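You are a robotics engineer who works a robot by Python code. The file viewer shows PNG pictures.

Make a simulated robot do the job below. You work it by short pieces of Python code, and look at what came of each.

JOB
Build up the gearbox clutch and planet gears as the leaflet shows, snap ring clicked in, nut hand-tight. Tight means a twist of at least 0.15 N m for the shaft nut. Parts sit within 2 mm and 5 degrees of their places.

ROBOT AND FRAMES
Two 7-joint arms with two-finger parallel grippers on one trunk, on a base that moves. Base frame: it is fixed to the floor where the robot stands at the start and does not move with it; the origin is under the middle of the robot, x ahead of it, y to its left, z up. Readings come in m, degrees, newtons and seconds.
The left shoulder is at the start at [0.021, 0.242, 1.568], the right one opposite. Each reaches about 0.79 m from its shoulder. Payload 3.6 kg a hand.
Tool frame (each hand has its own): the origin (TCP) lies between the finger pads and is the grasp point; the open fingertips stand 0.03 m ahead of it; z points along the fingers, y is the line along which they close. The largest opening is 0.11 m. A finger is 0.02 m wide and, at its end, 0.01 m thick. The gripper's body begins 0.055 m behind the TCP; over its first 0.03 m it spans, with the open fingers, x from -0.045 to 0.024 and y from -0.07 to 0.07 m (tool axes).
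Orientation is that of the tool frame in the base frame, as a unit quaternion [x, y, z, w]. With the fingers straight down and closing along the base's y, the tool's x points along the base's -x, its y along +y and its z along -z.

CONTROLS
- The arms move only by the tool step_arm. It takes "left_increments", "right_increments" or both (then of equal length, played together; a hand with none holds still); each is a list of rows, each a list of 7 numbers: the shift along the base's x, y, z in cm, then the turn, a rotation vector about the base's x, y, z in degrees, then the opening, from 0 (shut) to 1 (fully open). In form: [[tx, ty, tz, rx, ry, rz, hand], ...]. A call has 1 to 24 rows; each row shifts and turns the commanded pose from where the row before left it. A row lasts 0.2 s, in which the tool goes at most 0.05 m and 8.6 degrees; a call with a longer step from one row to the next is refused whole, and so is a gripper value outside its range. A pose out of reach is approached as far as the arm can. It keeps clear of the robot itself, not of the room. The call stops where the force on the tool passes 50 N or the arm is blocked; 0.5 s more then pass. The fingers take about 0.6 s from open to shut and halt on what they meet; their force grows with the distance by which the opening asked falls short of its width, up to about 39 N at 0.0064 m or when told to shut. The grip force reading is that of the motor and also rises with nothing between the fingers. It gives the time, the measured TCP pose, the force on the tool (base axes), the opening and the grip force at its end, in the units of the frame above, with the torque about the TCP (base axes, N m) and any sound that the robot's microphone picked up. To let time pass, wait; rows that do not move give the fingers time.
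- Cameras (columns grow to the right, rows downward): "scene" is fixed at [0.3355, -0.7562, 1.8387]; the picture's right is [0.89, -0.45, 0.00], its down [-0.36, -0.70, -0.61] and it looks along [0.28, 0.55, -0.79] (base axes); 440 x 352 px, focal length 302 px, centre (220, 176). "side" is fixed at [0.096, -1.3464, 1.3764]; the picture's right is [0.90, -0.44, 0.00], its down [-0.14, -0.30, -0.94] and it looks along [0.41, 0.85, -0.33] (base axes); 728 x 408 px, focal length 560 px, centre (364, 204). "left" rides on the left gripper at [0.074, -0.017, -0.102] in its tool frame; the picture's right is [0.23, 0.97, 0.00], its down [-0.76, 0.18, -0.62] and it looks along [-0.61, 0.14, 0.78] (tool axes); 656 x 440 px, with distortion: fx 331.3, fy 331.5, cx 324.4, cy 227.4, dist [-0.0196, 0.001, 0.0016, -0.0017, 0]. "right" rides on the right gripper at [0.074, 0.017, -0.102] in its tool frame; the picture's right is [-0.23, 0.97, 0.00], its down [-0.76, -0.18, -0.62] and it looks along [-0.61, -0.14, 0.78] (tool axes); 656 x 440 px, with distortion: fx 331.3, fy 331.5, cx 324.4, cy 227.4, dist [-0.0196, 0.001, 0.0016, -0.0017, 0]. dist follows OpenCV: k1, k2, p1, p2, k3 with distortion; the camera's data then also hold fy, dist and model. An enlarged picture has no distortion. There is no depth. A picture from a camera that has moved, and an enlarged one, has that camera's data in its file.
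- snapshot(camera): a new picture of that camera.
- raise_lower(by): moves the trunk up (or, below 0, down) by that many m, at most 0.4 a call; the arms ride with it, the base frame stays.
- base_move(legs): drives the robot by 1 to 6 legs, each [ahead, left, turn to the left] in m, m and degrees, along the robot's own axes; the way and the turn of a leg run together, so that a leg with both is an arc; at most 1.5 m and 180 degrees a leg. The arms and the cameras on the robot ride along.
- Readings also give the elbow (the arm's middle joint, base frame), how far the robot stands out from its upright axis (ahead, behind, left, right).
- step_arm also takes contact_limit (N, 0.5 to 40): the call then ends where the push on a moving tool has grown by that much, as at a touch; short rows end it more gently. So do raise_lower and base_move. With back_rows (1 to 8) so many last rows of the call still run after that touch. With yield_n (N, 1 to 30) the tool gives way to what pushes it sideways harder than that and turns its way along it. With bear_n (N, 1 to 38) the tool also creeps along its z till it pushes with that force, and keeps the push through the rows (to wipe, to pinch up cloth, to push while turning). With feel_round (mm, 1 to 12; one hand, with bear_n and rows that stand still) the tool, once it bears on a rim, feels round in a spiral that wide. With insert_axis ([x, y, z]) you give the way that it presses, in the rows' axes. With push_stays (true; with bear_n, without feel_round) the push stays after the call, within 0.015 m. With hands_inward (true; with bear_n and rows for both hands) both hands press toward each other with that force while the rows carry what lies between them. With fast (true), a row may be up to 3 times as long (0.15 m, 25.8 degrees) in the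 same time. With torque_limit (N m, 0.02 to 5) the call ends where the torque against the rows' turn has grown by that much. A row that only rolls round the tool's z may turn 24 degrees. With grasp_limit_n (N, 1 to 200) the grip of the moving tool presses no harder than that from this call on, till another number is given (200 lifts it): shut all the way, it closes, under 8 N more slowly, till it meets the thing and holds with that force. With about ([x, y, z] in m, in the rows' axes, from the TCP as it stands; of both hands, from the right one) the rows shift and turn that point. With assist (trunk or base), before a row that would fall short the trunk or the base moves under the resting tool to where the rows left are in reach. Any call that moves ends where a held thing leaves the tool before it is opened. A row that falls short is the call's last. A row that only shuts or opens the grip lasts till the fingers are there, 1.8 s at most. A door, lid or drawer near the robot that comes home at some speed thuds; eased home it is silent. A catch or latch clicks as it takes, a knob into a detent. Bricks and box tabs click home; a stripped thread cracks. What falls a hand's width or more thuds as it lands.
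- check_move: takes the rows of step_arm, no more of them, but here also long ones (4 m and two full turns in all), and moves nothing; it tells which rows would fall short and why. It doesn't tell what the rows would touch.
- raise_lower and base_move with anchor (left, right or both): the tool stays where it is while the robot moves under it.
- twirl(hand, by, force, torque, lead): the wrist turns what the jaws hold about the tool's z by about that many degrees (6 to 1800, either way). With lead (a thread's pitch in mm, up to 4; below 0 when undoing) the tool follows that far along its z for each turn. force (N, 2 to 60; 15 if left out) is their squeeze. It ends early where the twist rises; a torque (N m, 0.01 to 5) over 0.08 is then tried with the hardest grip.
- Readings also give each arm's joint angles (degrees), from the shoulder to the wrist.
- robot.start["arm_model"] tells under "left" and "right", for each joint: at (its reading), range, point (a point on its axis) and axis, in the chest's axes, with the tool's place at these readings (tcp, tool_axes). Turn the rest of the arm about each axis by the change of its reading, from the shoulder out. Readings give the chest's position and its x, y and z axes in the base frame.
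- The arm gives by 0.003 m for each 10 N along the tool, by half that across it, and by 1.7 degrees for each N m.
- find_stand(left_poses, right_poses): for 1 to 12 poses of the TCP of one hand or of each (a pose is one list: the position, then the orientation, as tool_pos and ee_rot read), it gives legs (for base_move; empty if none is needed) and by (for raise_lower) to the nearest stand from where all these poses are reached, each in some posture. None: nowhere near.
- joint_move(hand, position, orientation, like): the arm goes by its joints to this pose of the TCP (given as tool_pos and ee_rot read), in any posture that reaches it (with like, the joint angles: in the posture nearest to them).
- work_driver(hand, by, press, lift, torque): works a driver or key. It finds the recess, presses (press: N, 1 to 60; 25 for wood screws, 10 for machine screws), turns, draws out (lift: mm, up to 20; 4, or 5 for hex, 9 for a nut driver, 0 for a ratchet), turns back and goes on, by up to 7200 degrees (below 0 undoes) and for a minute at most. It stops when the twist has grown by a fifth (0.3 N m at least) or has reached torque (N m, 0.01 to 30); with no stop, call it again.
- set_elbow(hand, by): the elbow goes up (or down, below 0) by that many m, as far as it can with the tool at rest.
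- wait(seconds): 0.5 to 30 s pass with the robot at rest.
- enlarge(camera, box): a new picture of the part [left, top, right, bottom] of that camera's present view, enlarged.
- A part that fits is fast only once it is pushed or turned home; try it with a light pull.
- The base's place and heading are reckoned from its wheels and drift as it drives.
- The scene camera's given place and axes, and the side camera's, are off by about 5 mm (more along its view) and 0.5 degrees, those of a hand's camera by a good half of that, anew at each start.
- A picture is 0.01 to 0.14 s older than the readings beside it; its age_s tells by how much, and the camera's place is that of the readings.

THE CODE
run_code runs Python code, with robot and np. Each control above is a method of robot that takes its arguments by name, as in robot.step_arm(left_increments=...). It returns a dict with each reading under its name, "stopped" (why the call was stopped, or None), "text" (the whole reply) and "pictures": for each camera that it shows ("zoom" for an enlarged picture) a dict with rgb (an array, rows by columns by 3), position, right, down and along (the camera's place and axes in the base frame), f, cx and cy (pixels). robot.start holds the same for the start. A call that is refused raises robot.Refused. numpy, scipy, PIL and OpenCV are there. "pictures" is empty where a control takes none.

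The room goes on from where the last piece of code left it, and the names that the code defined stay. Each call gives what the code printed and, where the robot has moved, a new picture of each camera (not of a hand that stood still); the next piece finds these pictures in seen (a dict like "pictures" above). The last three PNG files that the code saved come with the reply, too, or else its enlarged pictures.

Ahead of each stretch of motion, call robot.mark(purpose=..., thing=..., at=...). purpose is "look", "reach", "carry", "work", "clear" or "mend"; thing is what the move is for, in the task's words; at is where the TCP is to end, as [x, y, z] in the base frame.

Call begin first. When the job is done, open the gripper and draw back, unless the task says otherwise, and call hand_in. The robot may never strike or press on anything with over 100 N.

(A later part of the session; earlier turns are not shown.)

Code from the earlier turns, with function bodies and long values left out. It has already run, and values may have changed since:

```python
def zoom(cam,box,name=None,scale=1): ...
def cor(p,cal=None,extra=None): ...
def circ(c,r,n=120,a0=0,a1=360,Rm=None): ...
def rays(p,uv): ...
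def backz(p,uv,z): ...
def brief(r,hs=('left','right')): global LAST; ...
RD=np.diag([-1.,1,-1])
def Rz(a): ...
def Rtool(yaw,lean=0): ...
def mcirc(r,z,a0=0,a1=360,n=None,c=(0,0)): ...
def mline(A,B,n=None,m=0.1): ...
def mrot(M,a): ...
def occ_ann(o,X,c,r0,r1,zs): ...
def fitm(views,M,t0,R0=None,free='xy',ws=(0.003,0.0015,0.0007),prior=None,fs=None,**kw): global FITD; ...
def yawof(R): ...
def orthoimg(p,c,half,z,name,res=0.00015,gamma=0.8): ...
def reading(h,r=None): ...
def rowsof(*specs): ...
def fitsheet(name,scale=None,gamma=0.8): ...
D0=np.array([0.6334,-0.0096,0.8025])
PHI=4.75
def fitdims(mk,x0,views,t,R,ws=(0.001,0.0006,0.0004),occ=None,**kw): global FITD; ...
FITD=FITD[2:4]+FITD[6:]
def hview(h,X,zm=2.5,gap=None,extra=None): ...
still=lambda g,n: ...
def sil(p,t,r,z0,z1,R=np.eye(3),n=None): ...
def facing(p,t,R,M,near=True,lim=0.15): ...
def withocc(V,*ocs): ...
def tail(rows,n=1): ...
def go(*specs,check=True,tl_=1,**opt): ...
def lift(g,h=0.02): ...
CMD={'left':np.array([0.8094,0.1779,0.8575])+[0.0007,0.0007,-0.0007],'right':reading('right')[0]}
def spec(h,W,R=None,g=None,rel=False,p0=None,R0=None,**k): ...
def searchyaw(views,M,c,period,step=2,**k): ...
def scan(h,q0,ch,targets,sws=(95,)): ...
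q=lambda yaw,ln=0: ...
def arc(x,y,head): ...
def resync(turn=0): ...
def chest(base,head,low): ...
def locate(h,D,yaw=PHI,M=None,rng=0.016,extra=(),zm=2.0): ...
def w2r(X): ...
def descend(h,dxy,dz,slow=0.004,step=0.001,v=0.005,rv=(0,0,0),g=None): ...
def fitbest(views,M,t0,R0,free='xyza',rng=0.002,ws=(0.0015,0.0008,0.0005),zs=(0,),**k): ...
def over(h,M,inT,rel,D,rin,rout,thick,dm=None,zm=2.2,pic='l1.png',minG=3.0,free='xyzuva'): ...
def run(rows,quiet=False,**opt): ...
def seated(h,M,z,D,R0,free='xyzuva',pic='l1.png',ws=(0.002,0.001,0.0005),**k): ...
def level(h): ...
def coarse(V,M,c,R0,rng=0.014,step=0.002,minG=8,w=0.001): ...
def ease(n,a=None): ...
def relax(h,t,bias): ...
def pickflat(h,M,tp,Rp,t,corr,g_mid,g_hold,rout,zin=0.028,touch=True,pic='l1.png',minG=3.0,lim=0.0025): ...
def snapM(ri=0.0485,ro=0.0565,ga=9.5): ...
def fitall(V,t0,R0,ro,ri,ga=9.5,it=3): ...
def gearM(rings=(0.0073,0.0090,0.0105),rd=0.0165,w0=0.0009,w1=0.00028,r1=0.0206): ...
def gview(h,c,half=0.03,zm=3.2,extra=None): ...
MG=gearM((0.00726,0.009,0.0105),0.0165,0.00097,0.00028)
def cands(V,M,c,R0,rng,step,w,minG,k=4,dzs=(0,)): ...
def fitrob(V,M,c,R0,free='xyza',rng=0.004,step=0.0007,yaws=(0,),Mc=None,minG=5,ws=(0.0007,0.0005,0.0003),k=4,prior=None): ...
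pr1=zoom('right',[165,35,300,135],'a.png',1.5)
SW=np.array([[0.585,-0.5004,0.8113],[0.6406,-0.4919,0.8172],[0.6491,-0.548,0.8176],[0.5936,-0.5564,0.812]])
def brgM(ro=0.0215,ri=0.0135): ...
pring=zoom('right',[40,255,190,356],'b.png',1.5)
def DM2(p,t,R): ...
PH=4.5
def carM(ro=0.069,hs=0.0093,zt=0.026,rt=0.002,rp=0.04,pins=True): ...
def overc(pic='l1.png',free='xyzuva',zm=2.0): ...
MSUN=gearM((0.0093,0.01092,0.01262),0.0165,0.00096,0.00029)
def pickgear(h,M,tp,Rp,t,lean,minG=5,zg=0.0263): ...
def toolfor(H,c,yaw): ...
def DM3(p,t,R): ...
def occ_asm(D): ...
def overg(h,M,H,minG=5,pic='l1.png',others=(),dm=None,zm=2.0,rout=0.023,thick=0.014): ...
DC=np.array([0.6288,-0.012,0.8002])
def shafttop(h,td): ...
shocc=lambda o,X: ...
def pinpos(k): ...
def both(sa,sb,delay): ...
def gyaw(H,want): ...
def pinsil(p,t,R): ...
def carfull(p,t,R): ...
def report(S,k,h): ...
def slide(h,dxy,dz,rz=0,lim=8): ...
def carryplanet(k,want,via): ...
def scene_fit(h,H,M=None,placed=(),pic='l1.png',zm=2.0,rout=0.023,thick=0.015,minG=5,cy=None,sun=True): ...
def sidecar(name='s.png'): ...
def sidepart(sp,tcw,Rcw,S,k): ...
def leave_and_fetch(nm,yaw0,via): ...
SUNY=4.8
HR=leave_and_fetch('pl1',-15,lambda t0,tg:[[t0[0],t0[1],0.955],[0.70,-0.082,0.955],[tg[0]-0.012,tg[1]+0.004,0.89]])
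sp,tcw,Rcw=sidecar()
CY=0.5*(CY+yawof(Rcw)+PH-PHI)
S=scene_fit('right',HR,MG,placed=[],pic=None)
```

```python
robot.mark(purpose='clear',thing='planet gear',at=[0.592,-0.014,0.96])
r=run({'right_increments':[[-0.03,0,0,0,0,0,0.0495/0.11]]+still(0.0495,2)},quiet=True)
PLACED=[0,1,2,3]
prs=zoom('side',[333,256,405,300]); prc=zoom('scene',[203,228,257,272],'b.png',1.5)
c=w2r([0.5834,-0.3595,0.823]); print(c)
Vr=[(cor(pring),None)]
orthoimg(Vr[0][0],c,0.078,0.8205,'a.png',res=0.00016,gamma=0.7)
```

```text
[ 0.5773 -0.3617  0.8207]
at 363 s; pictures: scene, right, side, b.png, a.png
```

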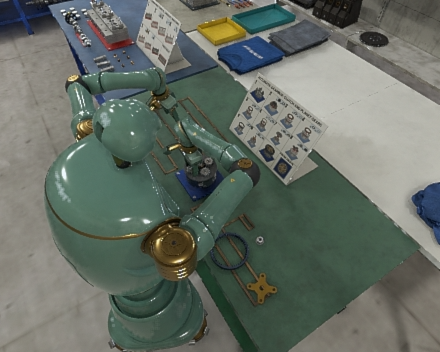

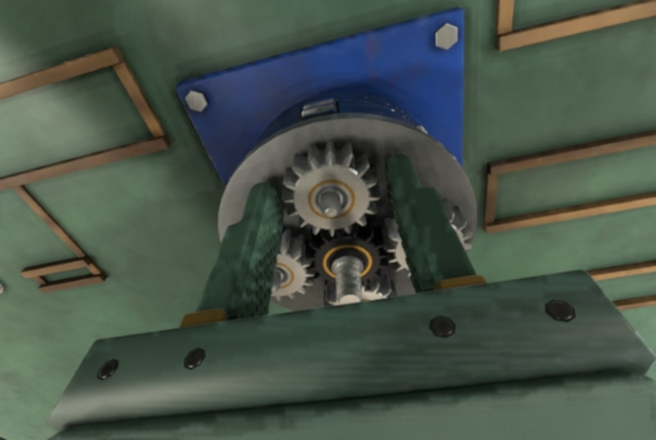

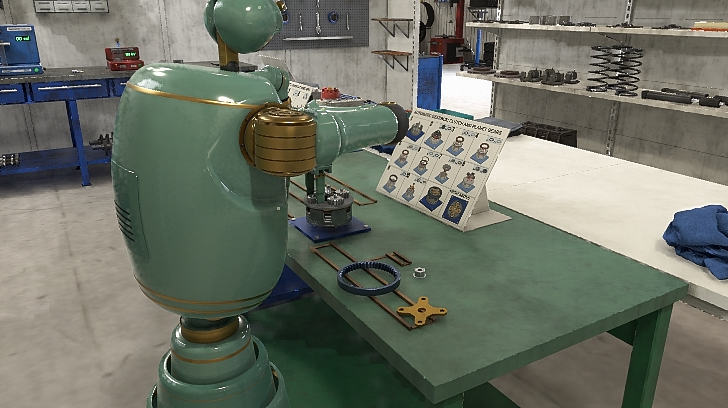

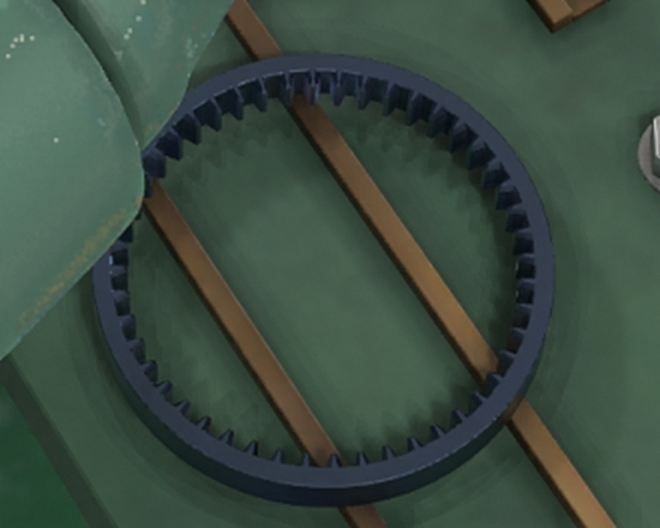

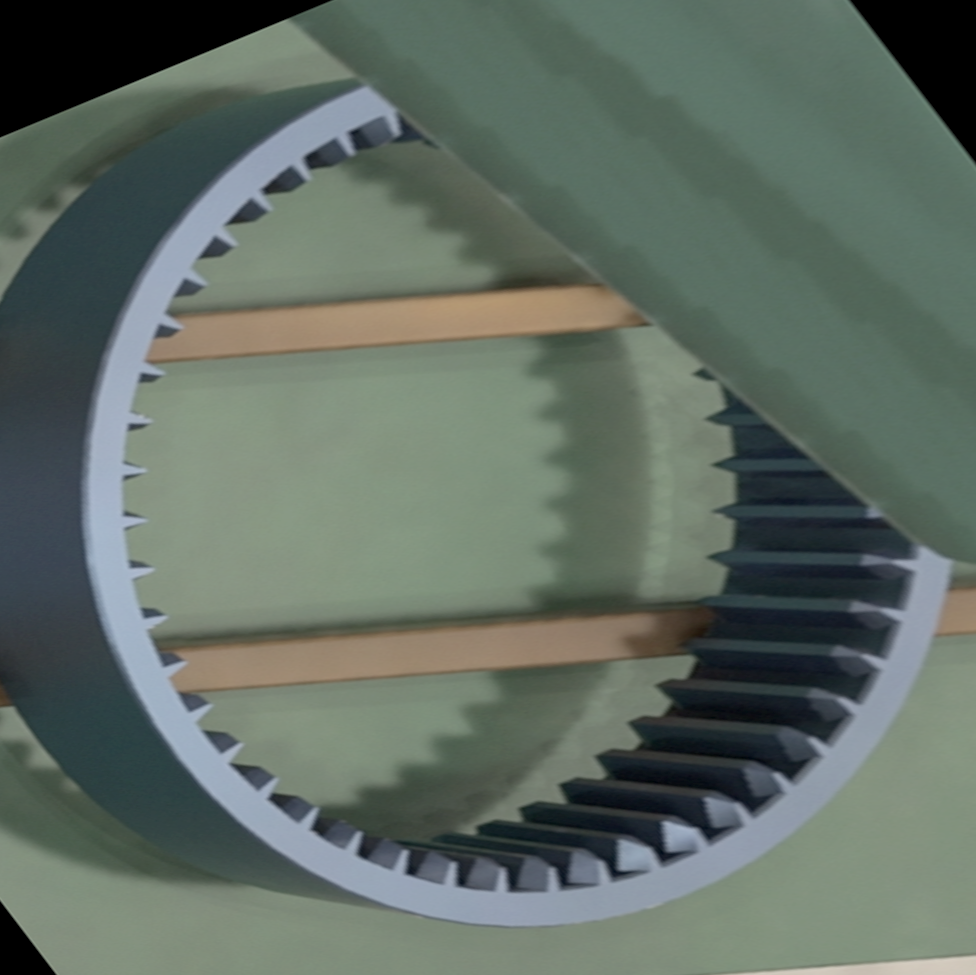

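```python
def ringM(ro=0.069,rr=0.0632,w0=0.001,w1=0.00028,r1=0.0596):
    one=np.vstack([mcirc(rr,0,1.7,5.8,3),mline([rr,w0,0],[r1,w1,0],n=4,m=0.15),mline([rr,-w0,0],[r1,-w1,0],n=4,m=0.15)])
    return np.vstack([mcirc(ro,0,n=192)]+[mrot(one,7.5*k) for k in range(48)])
MR=ringM()
t1,R1,info=fitrob(Vr,MR[:192],np.array([0.5755,-0.364,0.8225]),np.eye(3),free='xy',rng=0.004,step=0.001,ws=(0.001,0.0007)); print(t1,info)
best=None
for a in np.arange(0,7.5,0.75):
    t2,R2,info=fitm(Vr,MR,t1,Rz(a),free='xyza',ws=(0.0008,0.0005),minG=5)
    if best is None or info['inl']>best[2]['inl']: best=(t2,R2,info)
tr,Rr,info=best; print(tr,yawof(Rr),info)
yaw=-40.5+((yawof(Rr)+40.5+3.75)%7.5-3.75); print(yaw)
t0=CMD['right']; tg=np.array([tr[0]+0.001,tr[1]+0.001,0.8225+0.021+0.026])
sp=spec('right',[[t0[0],t0[1],0.958],[0.583,-0.12,0.958],[tg[0],tg[1]+0.03,0.90],tg],R=Rtool(yaw),g=0.089,rad=0.02,v=0.04,gwin=(0.2,0.8),rwin=(0.15,0.9))
rows=rowsof(sp); ext=rows['right_increments']+[[0,0,-2.8,0,0,0,0.8],[0,0,5,0,0,0,0.8],[0,3,5,0,0,0,0.8]]; print(len(ext))
print(robot.check_move(right_increments=[[float(a) for a in r_] for r_ in ext[:24]])['text'])
```

```text
[ 0.5767 -0.3637  0.8225] {'n': 192, 'found': 131, 'inl': 115, 'rms': 0.063}
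[ 0.5767 -0.3632  0.8228] 4.386598167000337 {'n': 720, 'found': 482, 'inl': 453, 'rms': 0.112, 'd': array([-0.01,  0.54,  0.33,  0.  ,  0.  , -0.11]), 'sd': array([0.03, 0.19, 0.11, 0.03])}
-40.613401832999664
17
right hand would fall short: row 11, 12, 13, 14, 16, 17 (row 11: joint 4 at its end (1 is at the shoulder); short by 0.008 m and 1.0 degrees; the last pose is in reach with the trunk moved by 0.05 m; with assist the robot looks for a place from which the rows are in reach)
at 363 s; pictures: scene, side
```

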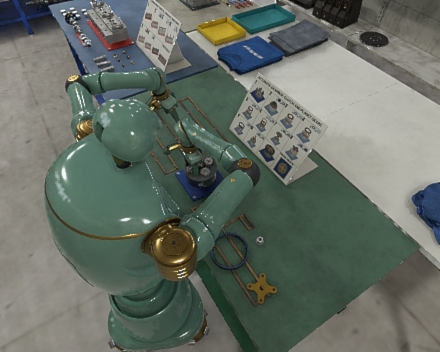

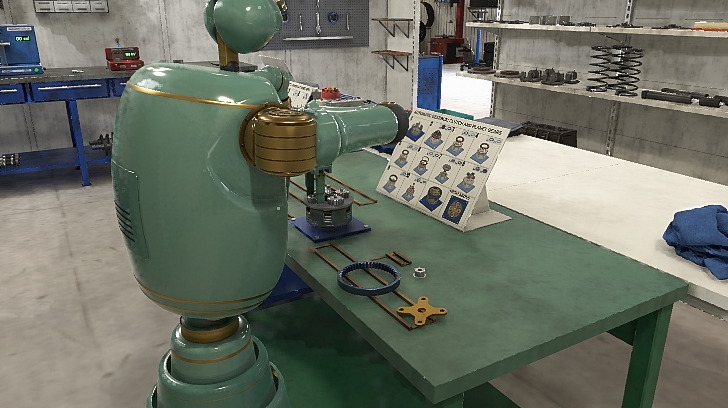

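```python
robot.mark(purpose='reach',thing='ring gear',at=[float(tr[0]),float(tr[1]),0.844])
cm0=CMD['right'].copy(); rd0=reading('right')[0]
r=robot.raise_lower(by=0.06); LAST=r; brief(r); resync(); print(cm0,rd0,CMD['right'])
t0=CMD['right']
sp=spec('right',[[0.585,-0.12,t0[2]-0.004],[tg[0],tg[1]+0.03,0.905],tg],R=Rtool(yaw),g=0.089,rad=0.04,v=0.04,gwin=(0.1,0.8),rwin=(0.0,0.9))
rows=rowsof(sp); ext=rows['right_increments']+[[0,0,-2.8,0,0,0,0.8],[0,0,5,0,0,0,0.8],[0,3,4,0,0,0,0.8]]
c_=robot.check_move(right_increments=[[float(a) for a in r_] for r_ in ext[:24]])['text']; print(c_); assert 'short' not in c_
r=go(sp)
V,t,R=hview('right',circ(tr,0.074),2.0)
tp,Rp,info=fitrob(V,MR,tr,Rr,Mc=MR[:192:2],rng=0.004,step=0.001,ws=(0.001,0.0007,0.0004),yaws=(-1,0,1),k=2); print(tp,yawof(Rp),info,'in tool',R.T@(tp-t),t,CMD['right'],yawof(R@RD))
x=fitdims(lambda x:ringM(0.069,*x),[0.0632,0.001,0.00028],V,tp,Rp,ws=(0.0005,0.0003),minG=4); print(x[0]*1000,x[1:]); fitsheet('l1.png',gamma=0.6)
```

```text
t 364.8 stopped None
  left [0.6122, 0.2407, 1.0494] [-0.127, 0.984, 0.015, 0.127] F [1.1, 0.5, 0.1] M [-0.03, 0.0, -0.05] gap 0.0598 gf 0.1 
     elbow [0.3023, 0.3454, 1.1828] q [63.5, 78.5, -49.1, 120.5, 113.0, -108.4, 78.3]
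  right [0.592, -0.0136, 0.9738] [-0.035, 0.999, 0.004, 0.003] F [0.8, -0.3, 0.3] M [0.02, -0.01, 0.0] gap 0.0499 gf 0.0 
     elbow [0.6285, -0.2905, 1.2535] q [106.4, -14.8, -108.1, 82.8, -102.5, 83.9, -104.2]
[ 0.5919 -0.0141  0.9165] [ 0.59   -0.0146  0.917 ] [ 0.592  -0.0136  0.9738]
every row is in reach
t 368.0 stopped None
  right [0.577, -0.3639, 0.8714] [0.344, 0.939, 0.002, 0.002] F [0.4, -0.2, 1.0] M [0.02, 0.02, -0.01] gap 0.0887 gf 0.1 
     elbow [0.6244, -0.6098, 1.209] q [101.2, 45.8, -132.0, 137.1, -139.8, 73.3, -52.5]
  > right joints allow a turn about the tool's z of: [260.0, -130.0]
[ 0.577  -0.3623  0.8227] 4.539916367738383 {'n': 1086, 'found': 606, 'inl': 557, 'rms': 0.104} in tool [0.0008 0.0007 0.0485] [ 0.5768 -0.3635  0.8712] [ 0.5777 -0.3622  0.8695] -40.449154096385485
[63.3138  0.8727  0.2945] (608, 593, 0.062)
at 368 s; pictures: scene, right, left, side, l1.png
```

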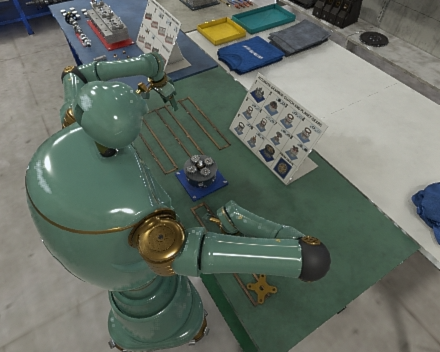

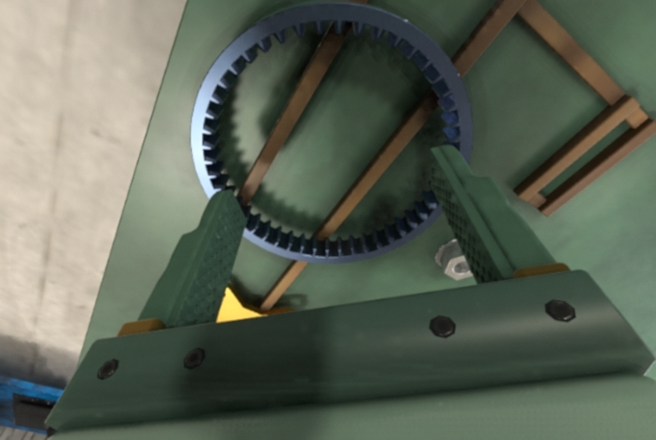

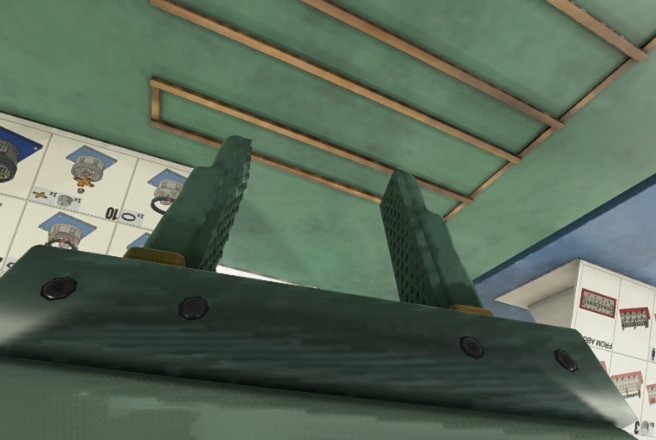

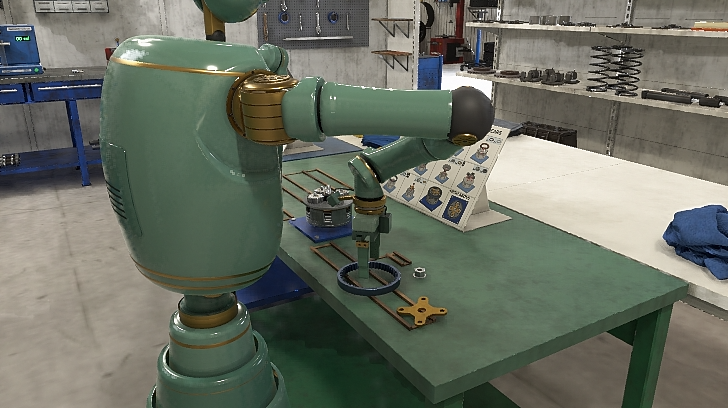

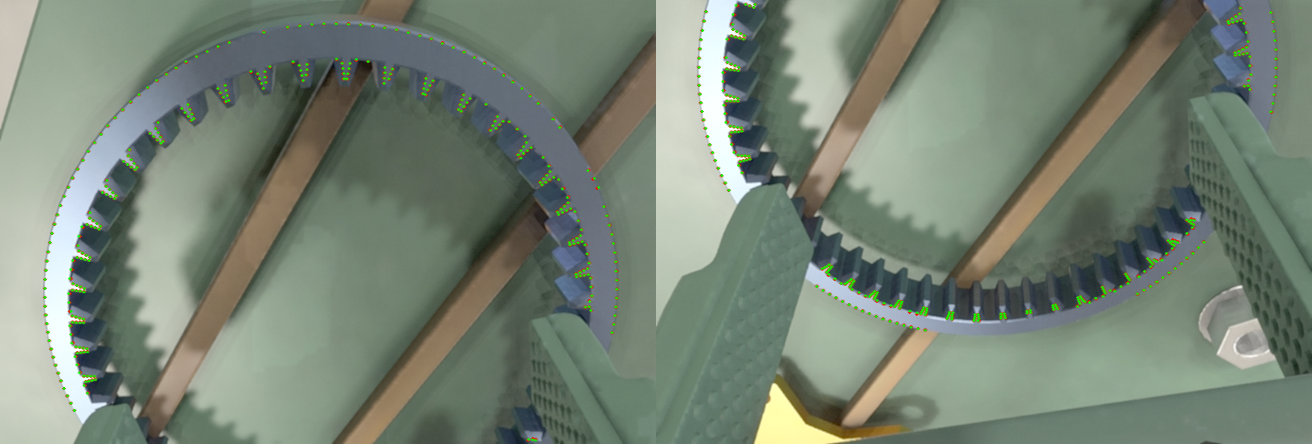

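```python
MR=ringM(0.069,0.0633,0.00088,0.00029)
d=tp-t
r=run(tail(descend('right',(-0.0002,0.0005),d[2]+0.0208,slow=0.003,step=0.003,v=0.008,g=0.089),1))
V,t,R=hview('right',circ(tp,0.074),2.0)
tp,Rp,info=fitrob(V,MR,tp,Rp,Mc=MR[:192:2],rng=0.003,step=0.001,ws=(0.001,0.0007,0.0004),k=2); off=R.T@(tp-t); print(tp,yawof(Rp),info,'in tool',off,yawof(R@RD))
assert np.abs(off[:2]).max()<0.002 and 0.017<off[2]<0.023
dd=(tp-t)*80
r=run({'right_increments':[[dd[0],dd[1],0,0,0,0,0.0935/0.11]]+still(0.0975,1)+still(0.103,2)+lift(0.103)})
V,t,R=hview('right',circ(tp+[0,0,0.02],0.074),2.0)
tp,Rp,info=fitrob(V,MR,t+R@[0,0,off[2]],Rp,Mc=MR[:192:2],free='xyzuva',rng=0.002,step=0.001,ws=(0.001,0.0007,0.0004),k=2); print(tp,yawof(Rp),np.degrees(Rp[:2,2]),info,'in tool',R.T@(tp-t),yawof(R@RD)); fitsheet('l1.png',gamma=0.6)
HR=(R.T@(tp-t),R.T@Rp)
```

```text
t 369.2 stopped None
  right [0.575, -0.3642, 0.8437] [0.345, 0.938, 0.003, 0.002] F [-0.2, -0.1, 0.5] M [-0.02, 0.0, 0.01] gap 0.0887 gf 0.1 
     elbow [0.6277, -0.6023, 1.1868] q [96.5, 44.3, -132.8, 133.7, -143.4, 71.3, -50.9]
  > right joints allow a turn about the tool's z of: [250.0, -130.0]
[ 0.5763 -0.3627  0.8239] 4.501129984614705 {'n': 1420, 'found': 354, 'inl': 336, 'rms': 0.092} in tool [-0.0002  0.001   0.0205] -40.51213967292655
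t 376.4 stopped None
  right [0.5769, -0.3622, 0.8646] [0.345, 0.938, 0.002, 0.001] F [-0.1, -0.1, -5.4] M [0.0, 0.0, -0.01] gap 0.0967 gf 0.0 
     elbow [0.627, -0.6065, 1.2049] q [99.6, 45.1, -131.8, 135.9, -140.5, 73.0, -52.2]
  > right joints allow a turn about the tool's z of: [260.0, -130.0]
[ 0.5767 -0.3625  0.8433] 4.407287886168118 [ 0.0971 -0.1149] {'n': 1388, 'found': 355, 'inl': 317, 'rms': 0.114} in tool [ 0.     -0.0001  0.0202] -40.66283279397398
at 379 s; pictures: scene, right, side, l1.png
```

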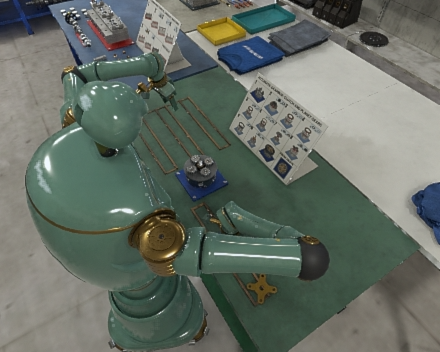

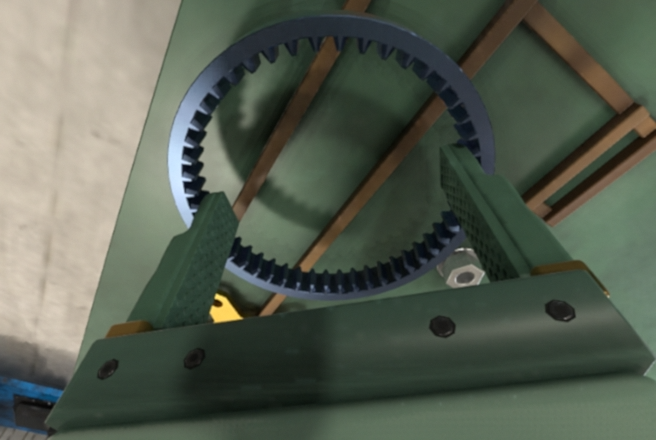

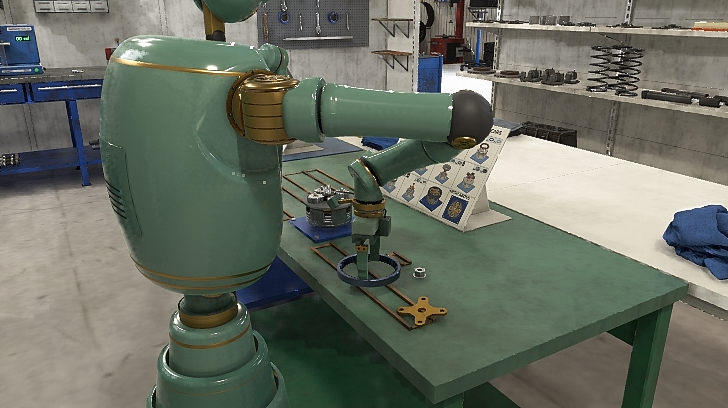

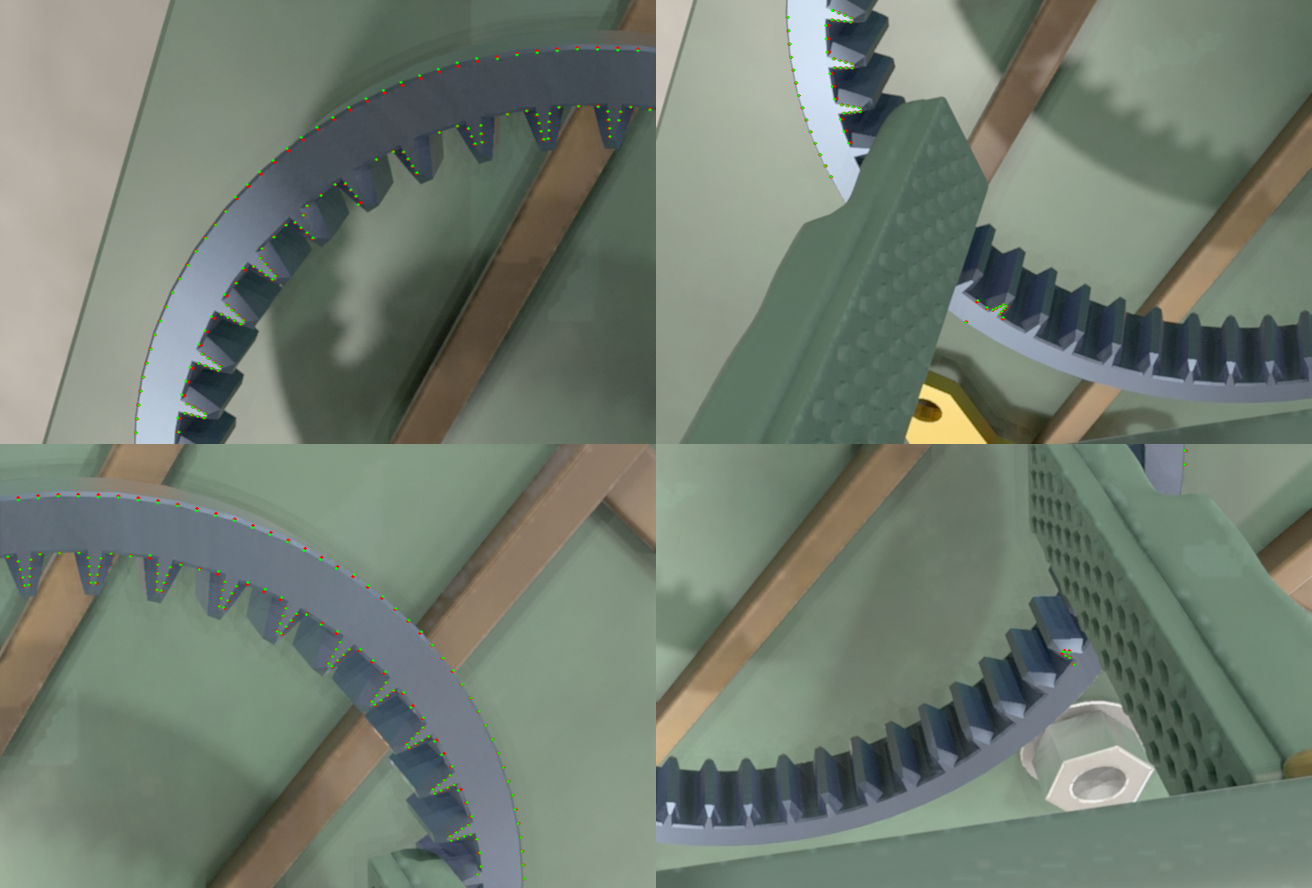

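```python
CY=4.35
tg,Rg=toolfor(HR,[0.6305,-0.0112,0.7995+0.1185],CY-0.15); print(tg,yawof(Rg@RD))
robot.mark(purpose='carry',thing='ring gear',at=[float(tg[0]),float(tg[1]),0.9165])
t0=CMD['right']
r=go(spec('right',[[t0[0]+0.004,t0[1]+0.04,0.915],[0.605,-0.16,0.968],[tg[0],tg[1],0.968],tg],R=Rg,rad=0.018,v=0.032))
def ringfit(pic='l1.png',zm=2.0):
    h='right'; t,R=reading(h); c=t+R@HR[0]
    V,t,R=hview(h,np.vstack([circ(DC+[0,0,0.08],0.075),circ(c,0.074)]),zm); c=t+R@HR[0]; Rp=R@HR[1]; oa=occ_asm(DC); F=[]
    tp,Rp,info=fitm(withocc(V,oa),MR,c,Rp,free='xyzuva',ws=(0.0006,0.0004),minG=4); print('ring yaw %.2f'%yawof(Rp),'tilt',np.degrees(Rp[:2,2]).round(2),info['inl'],info['found'],'slip',(R.T@(tp-c)*1000).round(2)); F.append(list(FITD))
    ocp=lambda o,X:(X[:,2]<c[2])&occ_ann(o,X,c,0.057,0.070,c[2]-np.arange(0,0.0165,0.004))
    VV=withocc(V,ocp,oa); G={}
    ts_,Rs_,info=fitrob(VV,MSUN,np.r_[c[:2],DC[2]+0.095],Rz(SUNY),Mc=MSUN[48:144],rng=0.0035,minG=2.5,yaws=(-2,0,2),k=3); print('sun - ring',((ts_-tp)*1000).round(2),'yaw %.2f'%yawof(Rs_),info); F.append(list(FITD))
    for k in range(4):
        try:
            pin=ts_+Rz(CY+90*k)@[0.04,0,0]; t_,R_,info=fitrob(VV,MG,pin,Rz(CY+10.75),rng=0.0014,yaws=(-2,0,2),k=2,free='xya'); F.append(list(FITD))
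            d=t_-tp; a=np.degrees(np.arctan2(d[1],d[0])); ep=(yawof(R_)-a)%22.5-11.25; er=(yawof(Rp)-a+3.75)%7.5-3.75
            print('  planet',k,'radius %.2f'%(np.hypot(d[0],d[1])*1000),'dir %.2f'%(a%90),'mesh error mm %.2f'%(np.radians(er)*60-np.radians(ep)*20),'vs sun',((t_-pin)*1000).round(2),info); G[k]=t_
        except Exception as e_: print('  planet',k,'not seen')
    globals()['FITD']=[(F[0][i][0],np.vstack([f[i][1] for f in F]),np.vstack([f[i][2] for f in F])) for i in range(len(F[0]))]
    if pic: fitsheet(pic,gamma=0.7)
    print('tool',t,'read',reading(h)[0],'cmd',CMD[h]); return tp,Rp,ts_,G
tp,Rp,ts_,G=ringfit()
sp=cor(zoom('side',[303,174,355,212],'s.png',1.5))
```

```text
[ 0.6305 -0.0111  0.9382] -40.86993067929562
t 384.8 stopped None
  right [0.6284, -0.0114, 0.9403] [0.347, 0.938, 0.001, 0.005] F [0.1, -0.8, -4.3] M [0.01, 0.02, -0.01] gap 0.0967 gf 0.0 
     elbow [0.632, -0.2908, 1.2121] q [99.3, -14.7, -108.4, 74.1, -108.2, 86.2, -67.3]
  > right joints allow a turn about the tool's z of: [260.0, -100.0]
ring yaw 4.44 tilt [-0.35  0.09] 315 353 slip [-0.09 -0.08 -0.38]
sun - ring [  1.14  -1.39 -25.38] yaw 4.82 {'n': 1152, 'found': 382, 'inl': 382, 'rms': 0.084}
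  planet 0 radius 41.40 dir 3.29 mesh error mm 1.12 vs sun [0.3  0.73 0.  ] {'n': 1300, 'found': 269, 'inl': 268, 'rms': 0.088}
  planet 1 radius 40.08 dir 2.61 mesh error mm 1.28 vs sun [0.06 1.54 0.  ] {'n': 1116, 'found': 272, 'inl': 272, 'rms': 0.068}
  planet 2 radius 39.06 dir 5.74 mesh error mm -0.80 vs sun [-0.12  0.51  0.  ] {'n': 1258, 'found': 242, 'inl': 242, 'rms': 0.086}
  planet 3 radius 41.37 dir 6.53 mesh error mm -1.21 vs sun [0.53 0.17 0.  ] {'n': 1232, 'found': 306, 'inl': 306, 'rms': 0.081}
tool [ 0.6278 -0.011   0.9388] read [ 0.6284 -0.0114  0.9403] cmd [ 0.6305 -0.0111  0.9382]
at 390 s; pictures: scene, right, side, l1.png, s.png
```

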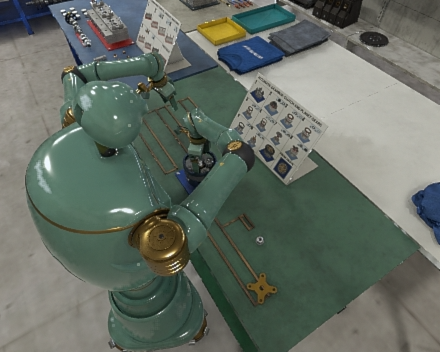

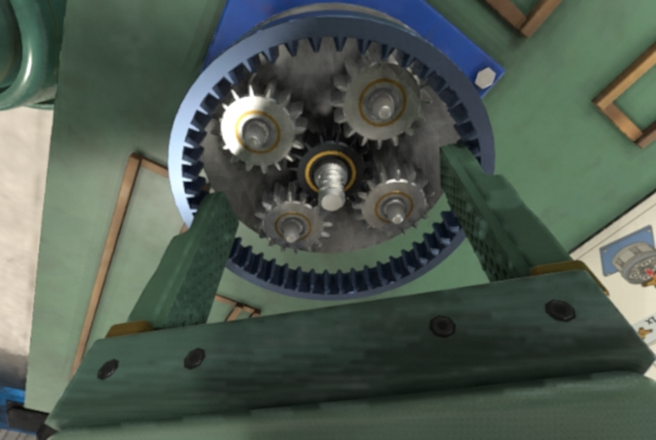

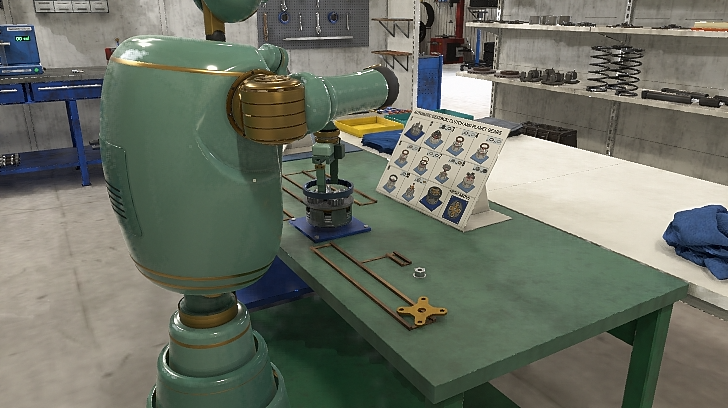

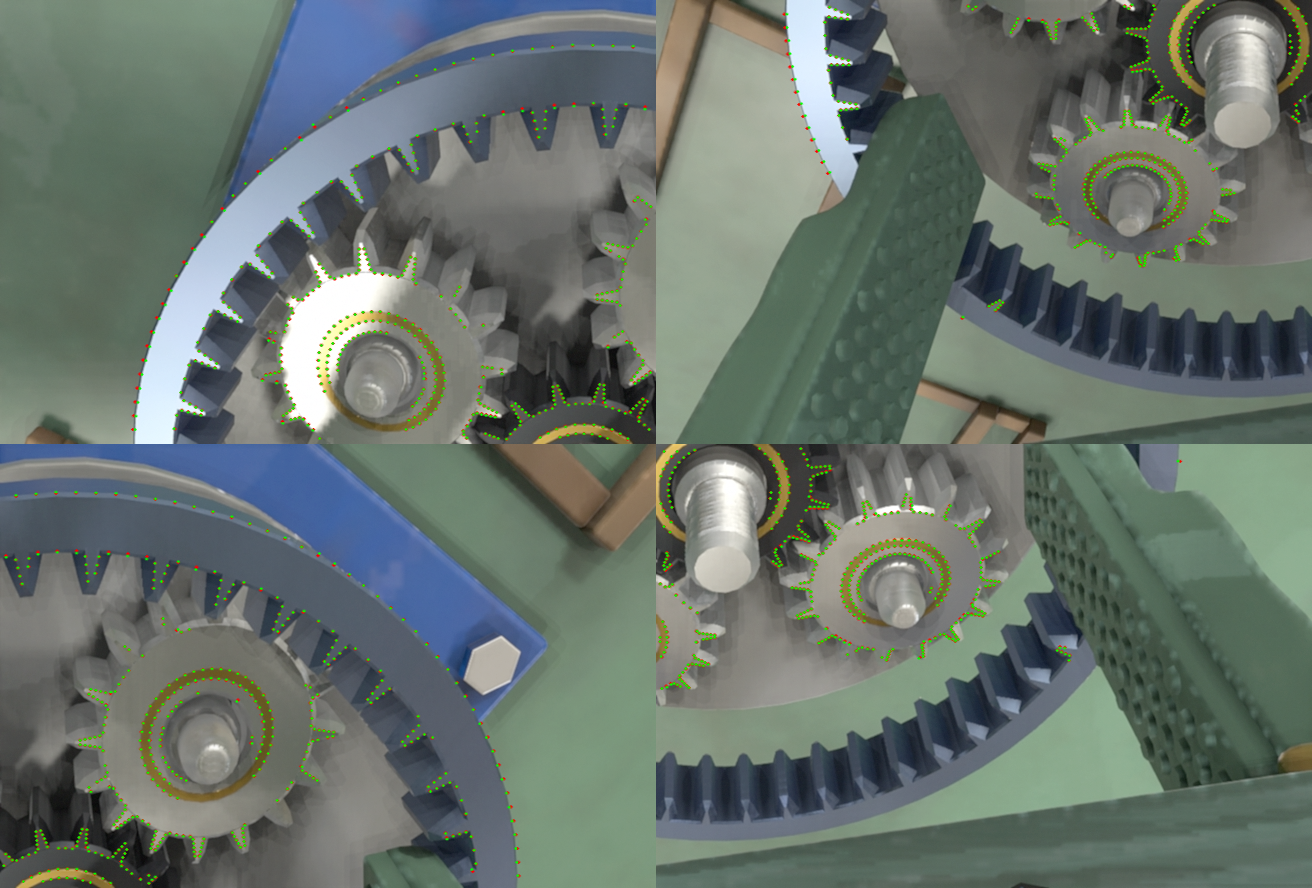

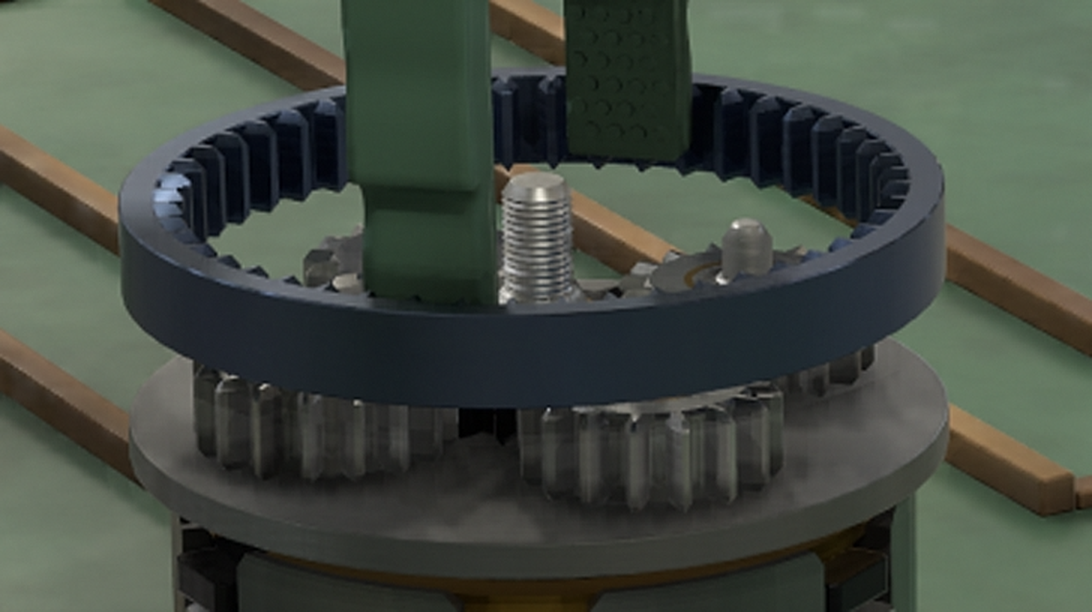

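```python
r=run(tail(descend('right',(0.0002,-0.0004),-0.007,slow=0.002,step=0.001,v=0.002,rv=(0,0,-0.1)),1),contact_limit=5)
tp,Rp,ts_,G=ringfit(pic=None)
cen=np.mean([G[k] for k in G],0); print('planets - ring',(cen-tp)*1000)
def sidering(z):
    sp=cor(zoom('side',[303,174,355,212],'s.png',1.5))
    def Ms(p,t,R): return np.vstack([sil(p,t,0.069,-0.015,-0.001,R,14),facing(p,t,R,mcirc(0.069,0,n=160)),facing(p,t,R,mcirc(0.069,-0.016,n=160))])
    def Mc_(p,t,R): return np.vstack([sil(p,t,0.0692,-0.0055,-0.0005,R,8),facing(p,t,R,mcirc(0.069,-0.006,n=160))])
    a,_,i1=fitbest([(sp,None)],Ms,D0+[0,0,z],np.eye(3),free='xz',ws=(0.0012,0.0006,0.0004),rng=0.0007); b,_,i2=fitm([(sp,None)],Mc_,D0+[-0.0002,0,0.0805],np.eye(3),free='xz',ws=(0.0008,0.0005))
    print('side ring - carrier: along right %.2f, dz %.2f'%((a-b)[0]*0.9*1000,(a-b)[2]*1000),i1['inl'],i1['found'],i2['inl'],i2['found'],'hand says %.2f'%((tp-cen)[:2]@[0.9,-0.43]*1000))
sidering(0.0947+(tp-ts_)[2])
```

```text
t 393.3 stopped None
  right [0.6294, -0.0125, 0.9319] [0.35, 0.937, 0.001, 0.005] F [-0.6, -0.7, -4.5] M [-0.01, -0.02, 0.03] gap 0.0967 gf 0.0 
     elbow [0.6304, -0.2882, 1.2048] q [98.4, -14.8, -109.0, 73.6, -108.5, 85.5, -66.8]
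  > right joints allow a turn about the tool's z of: [260.0, -100.0]
ring yaw 3.92 tilt [-0.27  0.2 ] 320 355 slip [-0.05  0.04 -0.44]
sun - ring [  0.22  -0.74 -17.28] yaw 4.83 {'n': 1152, 'found': 385, 'inl': 385, 'rms': 0.08}
  planet 0 radius 40.47 dir 4.31 mesh error mm -0.14 vs sun [0.26 0.75 0.  ] {'n': 1220, 'found': 279, 'inl': 279, 'rms': 0.077}
  planet 1 radius 40.78 dir 3.89 mesh error mm -0.17 vs sun [0.05 1.54 0.  ] {'n': 1116, 'found': 240, 'inl': 238, 'rms': 0.069}
  planet 2 radius 39.92 dir 4.69 mesh error mm -0.61 vs sun [-0.12  0.51  0.  ] {'n': 1220, 'found': 252, 'inl': 252, 'rms': 0.083}
  planet 3 radius 40.66 dir 5.37 mesh error mm -0.96 vs sun [0.56 0.15 0.  ] {'n': 1128, 'found': 291, 'inl': 291, 'rms': 0.073}
tool [ 0.6287 -0.0118  0.9316] read [ 0.6294 -0.0125  0.9319] cmd [ 0.6307 -0.0115  0.9312]
planets - ring [  0.4013  -0.003  -17.2778]
side ring - carrier: along right 0.74, dz 30.72 119 137 75 85 hand says -0.36
at 398 s; pictures: scene, right, side, s.png
```

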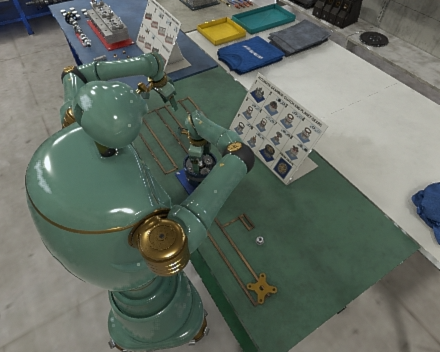

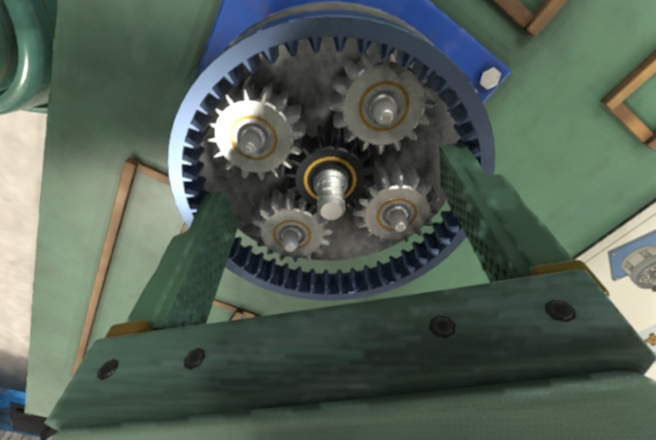

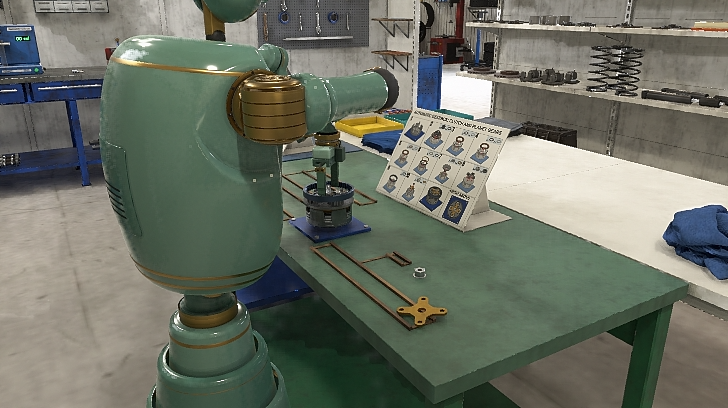

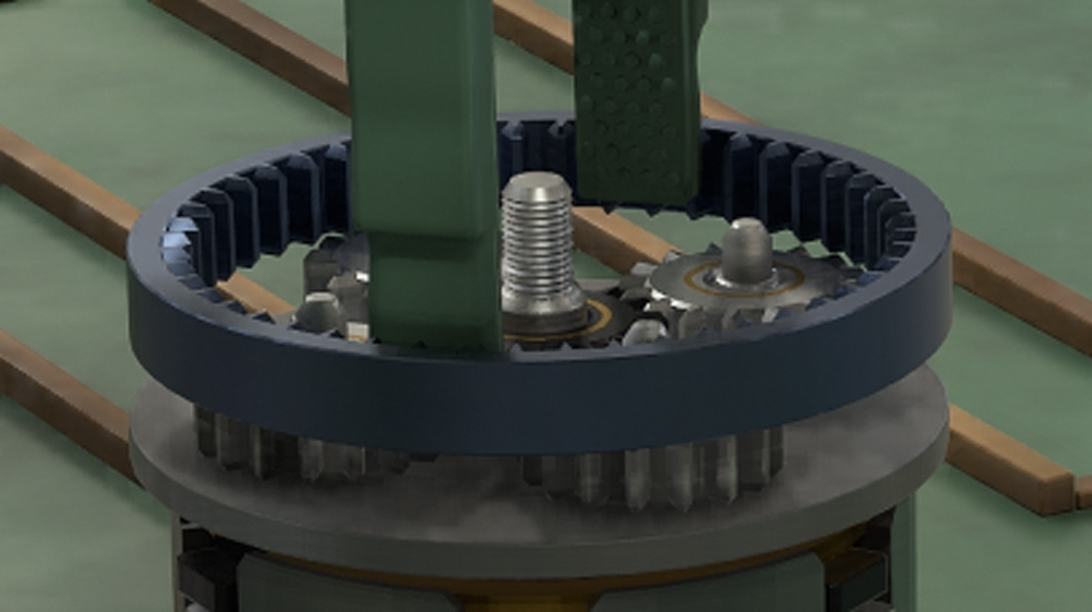

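```python
r=slide('right',(-0.0005,0.0002),-0.0152,0.35,lim=9)
tp,Rp,ts_,G=ringfit(pic=None); cen=np.mean([G[k] for k in G],0); print('planets - ring',(cen-tp)*1000)
sidering(0.0947+(tp-ts_)[2])
```

```text
t 403.6 stopped None
  right [0.6271, -0.0129, 0.916] [0.346, 0.938, 0.002, 0.003] F [3.1, -0.4, 3.5] M [0.08, 0.19, -0.01] gap 0.0967 gf 0.0 
     elbow [0.6294, -0.286, 1.1981] q [96.5, -15.2, -110.0, 72.4, -109.0, 84.1, -67.2]
  > right joints allow a turn about the tool's z of: [260.0, -100.0]
ring yaw 4.31 tilt [0.02 0.01] 325 359 slip [ 0.01  0.01 -0.33]
sun - ring [ 0.68 -1.26 -1.76] yaw 4.70 {'n': 1144, 'found': 368, 'inl': 368, 'rms': 0.085}
  planet 0 radius 40.94 dir 3.42 mesh error mm 0.95 vs sun [0.3  0.67 0.  ] {'n': 948, 'found': 225, 'inl': 225, 'rms': 0.071}
  planet 1 radius 39.89 dir 3.44 mesh error mm 0.47 vs sun [-0.04  1.2   0.  ] {'n': 1232, 'found': 266, 'inl': 264, 'rms': 0.087}
  planet 2 radius 39.38 dir 5.51 mesh error mm -0.80 vs sun [0.   0.51 0.  ] {'n': 1260, 'found': 274, 'inl': 274, 'rms': 0.083}
  planet 3 radius 41.19 dir 5.80 mesh error mm -0.78 vs sun [0.44 0.16 0.  ] {'n': 850, 'found': 233, 'inl': 233, 'rms': 0.068}
tool [ 0.6282 -0.0118  0.9175] read [ 0.6271 -0.0129  0.916 ] cmd [ 0.6302 -0.0113  0.9125]
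planets - ring [ 0.8583 -0.6258 -1.7601]
side ring - carrier: along right -0.13, dz 16.04 131 139 68 77 hand says -1.04
at 409 s; pictures: scene, right, side, s.png
```

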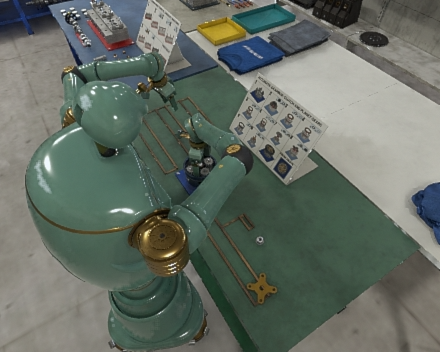

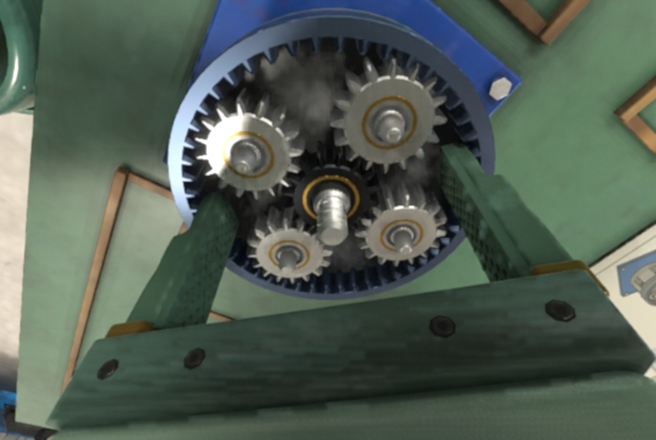

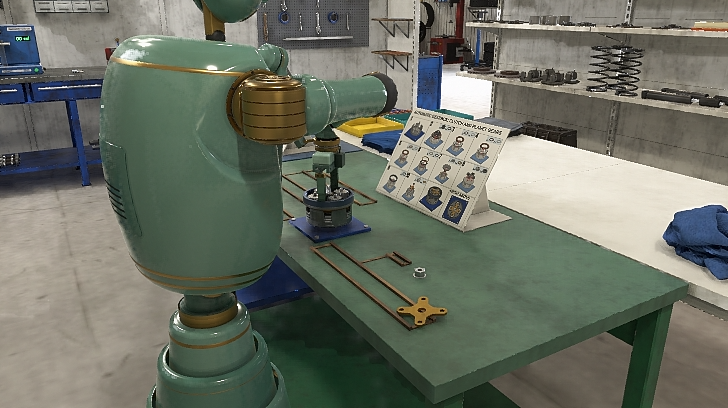

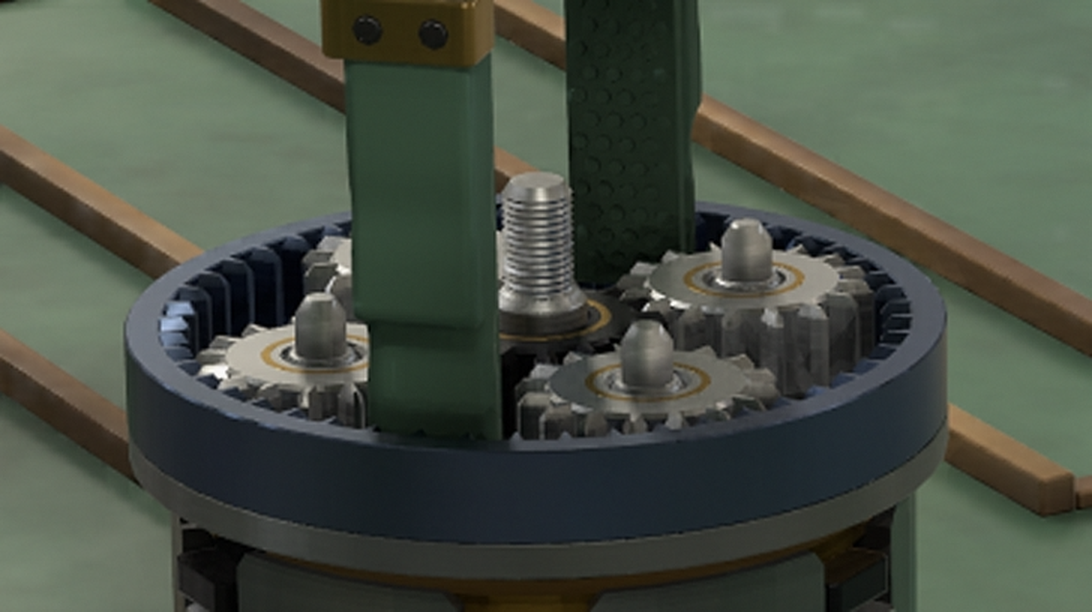

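```python
robot.mark(purpose='clear',thing='ring gear',at=[0.63,-0.011,0.965])
r=run({'right_increments':[[-0.05,0,0.25,0,0,0,0.103/0.11]]+still(0.0912,3)})
p=cor(pr1); Xh=np.array([backz(p,u[None],z-0.003)[0] for u,z in zip(np.array([[296,151],[643,195],[656,545],[340,504]])/1.5,SW[:,2])])
cs=Xh.mean(0); ex=(Xh[1]-Xh[3]); ex/=np.linalg.norm(ex); ey=Xh[0]-Xh[2]; ey-=ex*(ex@ey); ey/=np.linalg.norm(ey); Rs=np.c_[ex,ey,np.cross(ex,ey)]; print(cs,yawof(Rs),np.degrees(Rs[:2,2]))
def onspider(uv):
    d=rays(p,np.array(uv,float)/1.5); o=np.array(p['position']); k=((cs-o)@Rs[:,2])/(d@Rs[:,2]); return ((o+d*k[:,None]-cs)@Rs)[:,:2]*1000
print(onspider([[427,201],[520,212],[616,127],[664,131],[701,176],[704,228],[618,327],[624,421],[711,528],[708,574],[680,602],[636,596],[540,503],[452,492],[370,560],[325,555],[290,519],[285,474],[353,388],[343,293],[240,168],[235,118],[266,82],[313,87]]).round(1))
print(onspider([[435,345],[533,365],[478,304],[492,409],[267,145],[325,160]]).round(1))
```

```text
t 411.1 stopped None
  right [0.6275, -0.0131, 0.9181] [0.346, 0.938, 0.0, 0.003] F [0.2, 1.0, 0.6] M [-0.01, -0.02, -0.02] gap 0.0936 gf 0.1 
     elbow [0.6275, -0.2885, 1.2008] q [96.9, -15.2, -110.0, 72.6, -108.9, 84.4, -67.0]
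  > right joints allow a turn about the tool's z of: [260.0, -100.0]
[ 0.6086 -0.5272  0.8115] 53.583364781682704 [-5.8094 -0.3153]
[[ 11.3  21.8]
 [ 22.2  11. ]
 [ 43.9   9.5]
 [ 49.6   4.2]
 [ 49.6  -4. ]
 [ 44.4  -9.6]
 [ 21.9 -11.1]
 [ 11.4 -22.1]
 [ 10.2 -44.2]
 [  3.8 -49.6]
 [ -4.  -50. ]
 [ -9.6 -44.3]
 [-11.  -22.3]
 [-22.2 -11.3]
 [-43.8  -9.8]
 [-49.8  -4. ]
 [-49.7   4. ]
 [-43.9   9.5]
 [-22.2  11.1]
 [-11.3  21.8]
 [ -9.5  44.6]
 [ -4.1  49.6]
 [  4.2  49.5]
 [  9.7  44.2]]
[[-5.2  6.6]
 [ 5.7 -6.1]
 [ 5.7  6.2]
 [-5.5 -6.4]
 [-3.1 43.8]
 [ 2.7 36.4]]
at 411 s; pictures: scene, right, side
```

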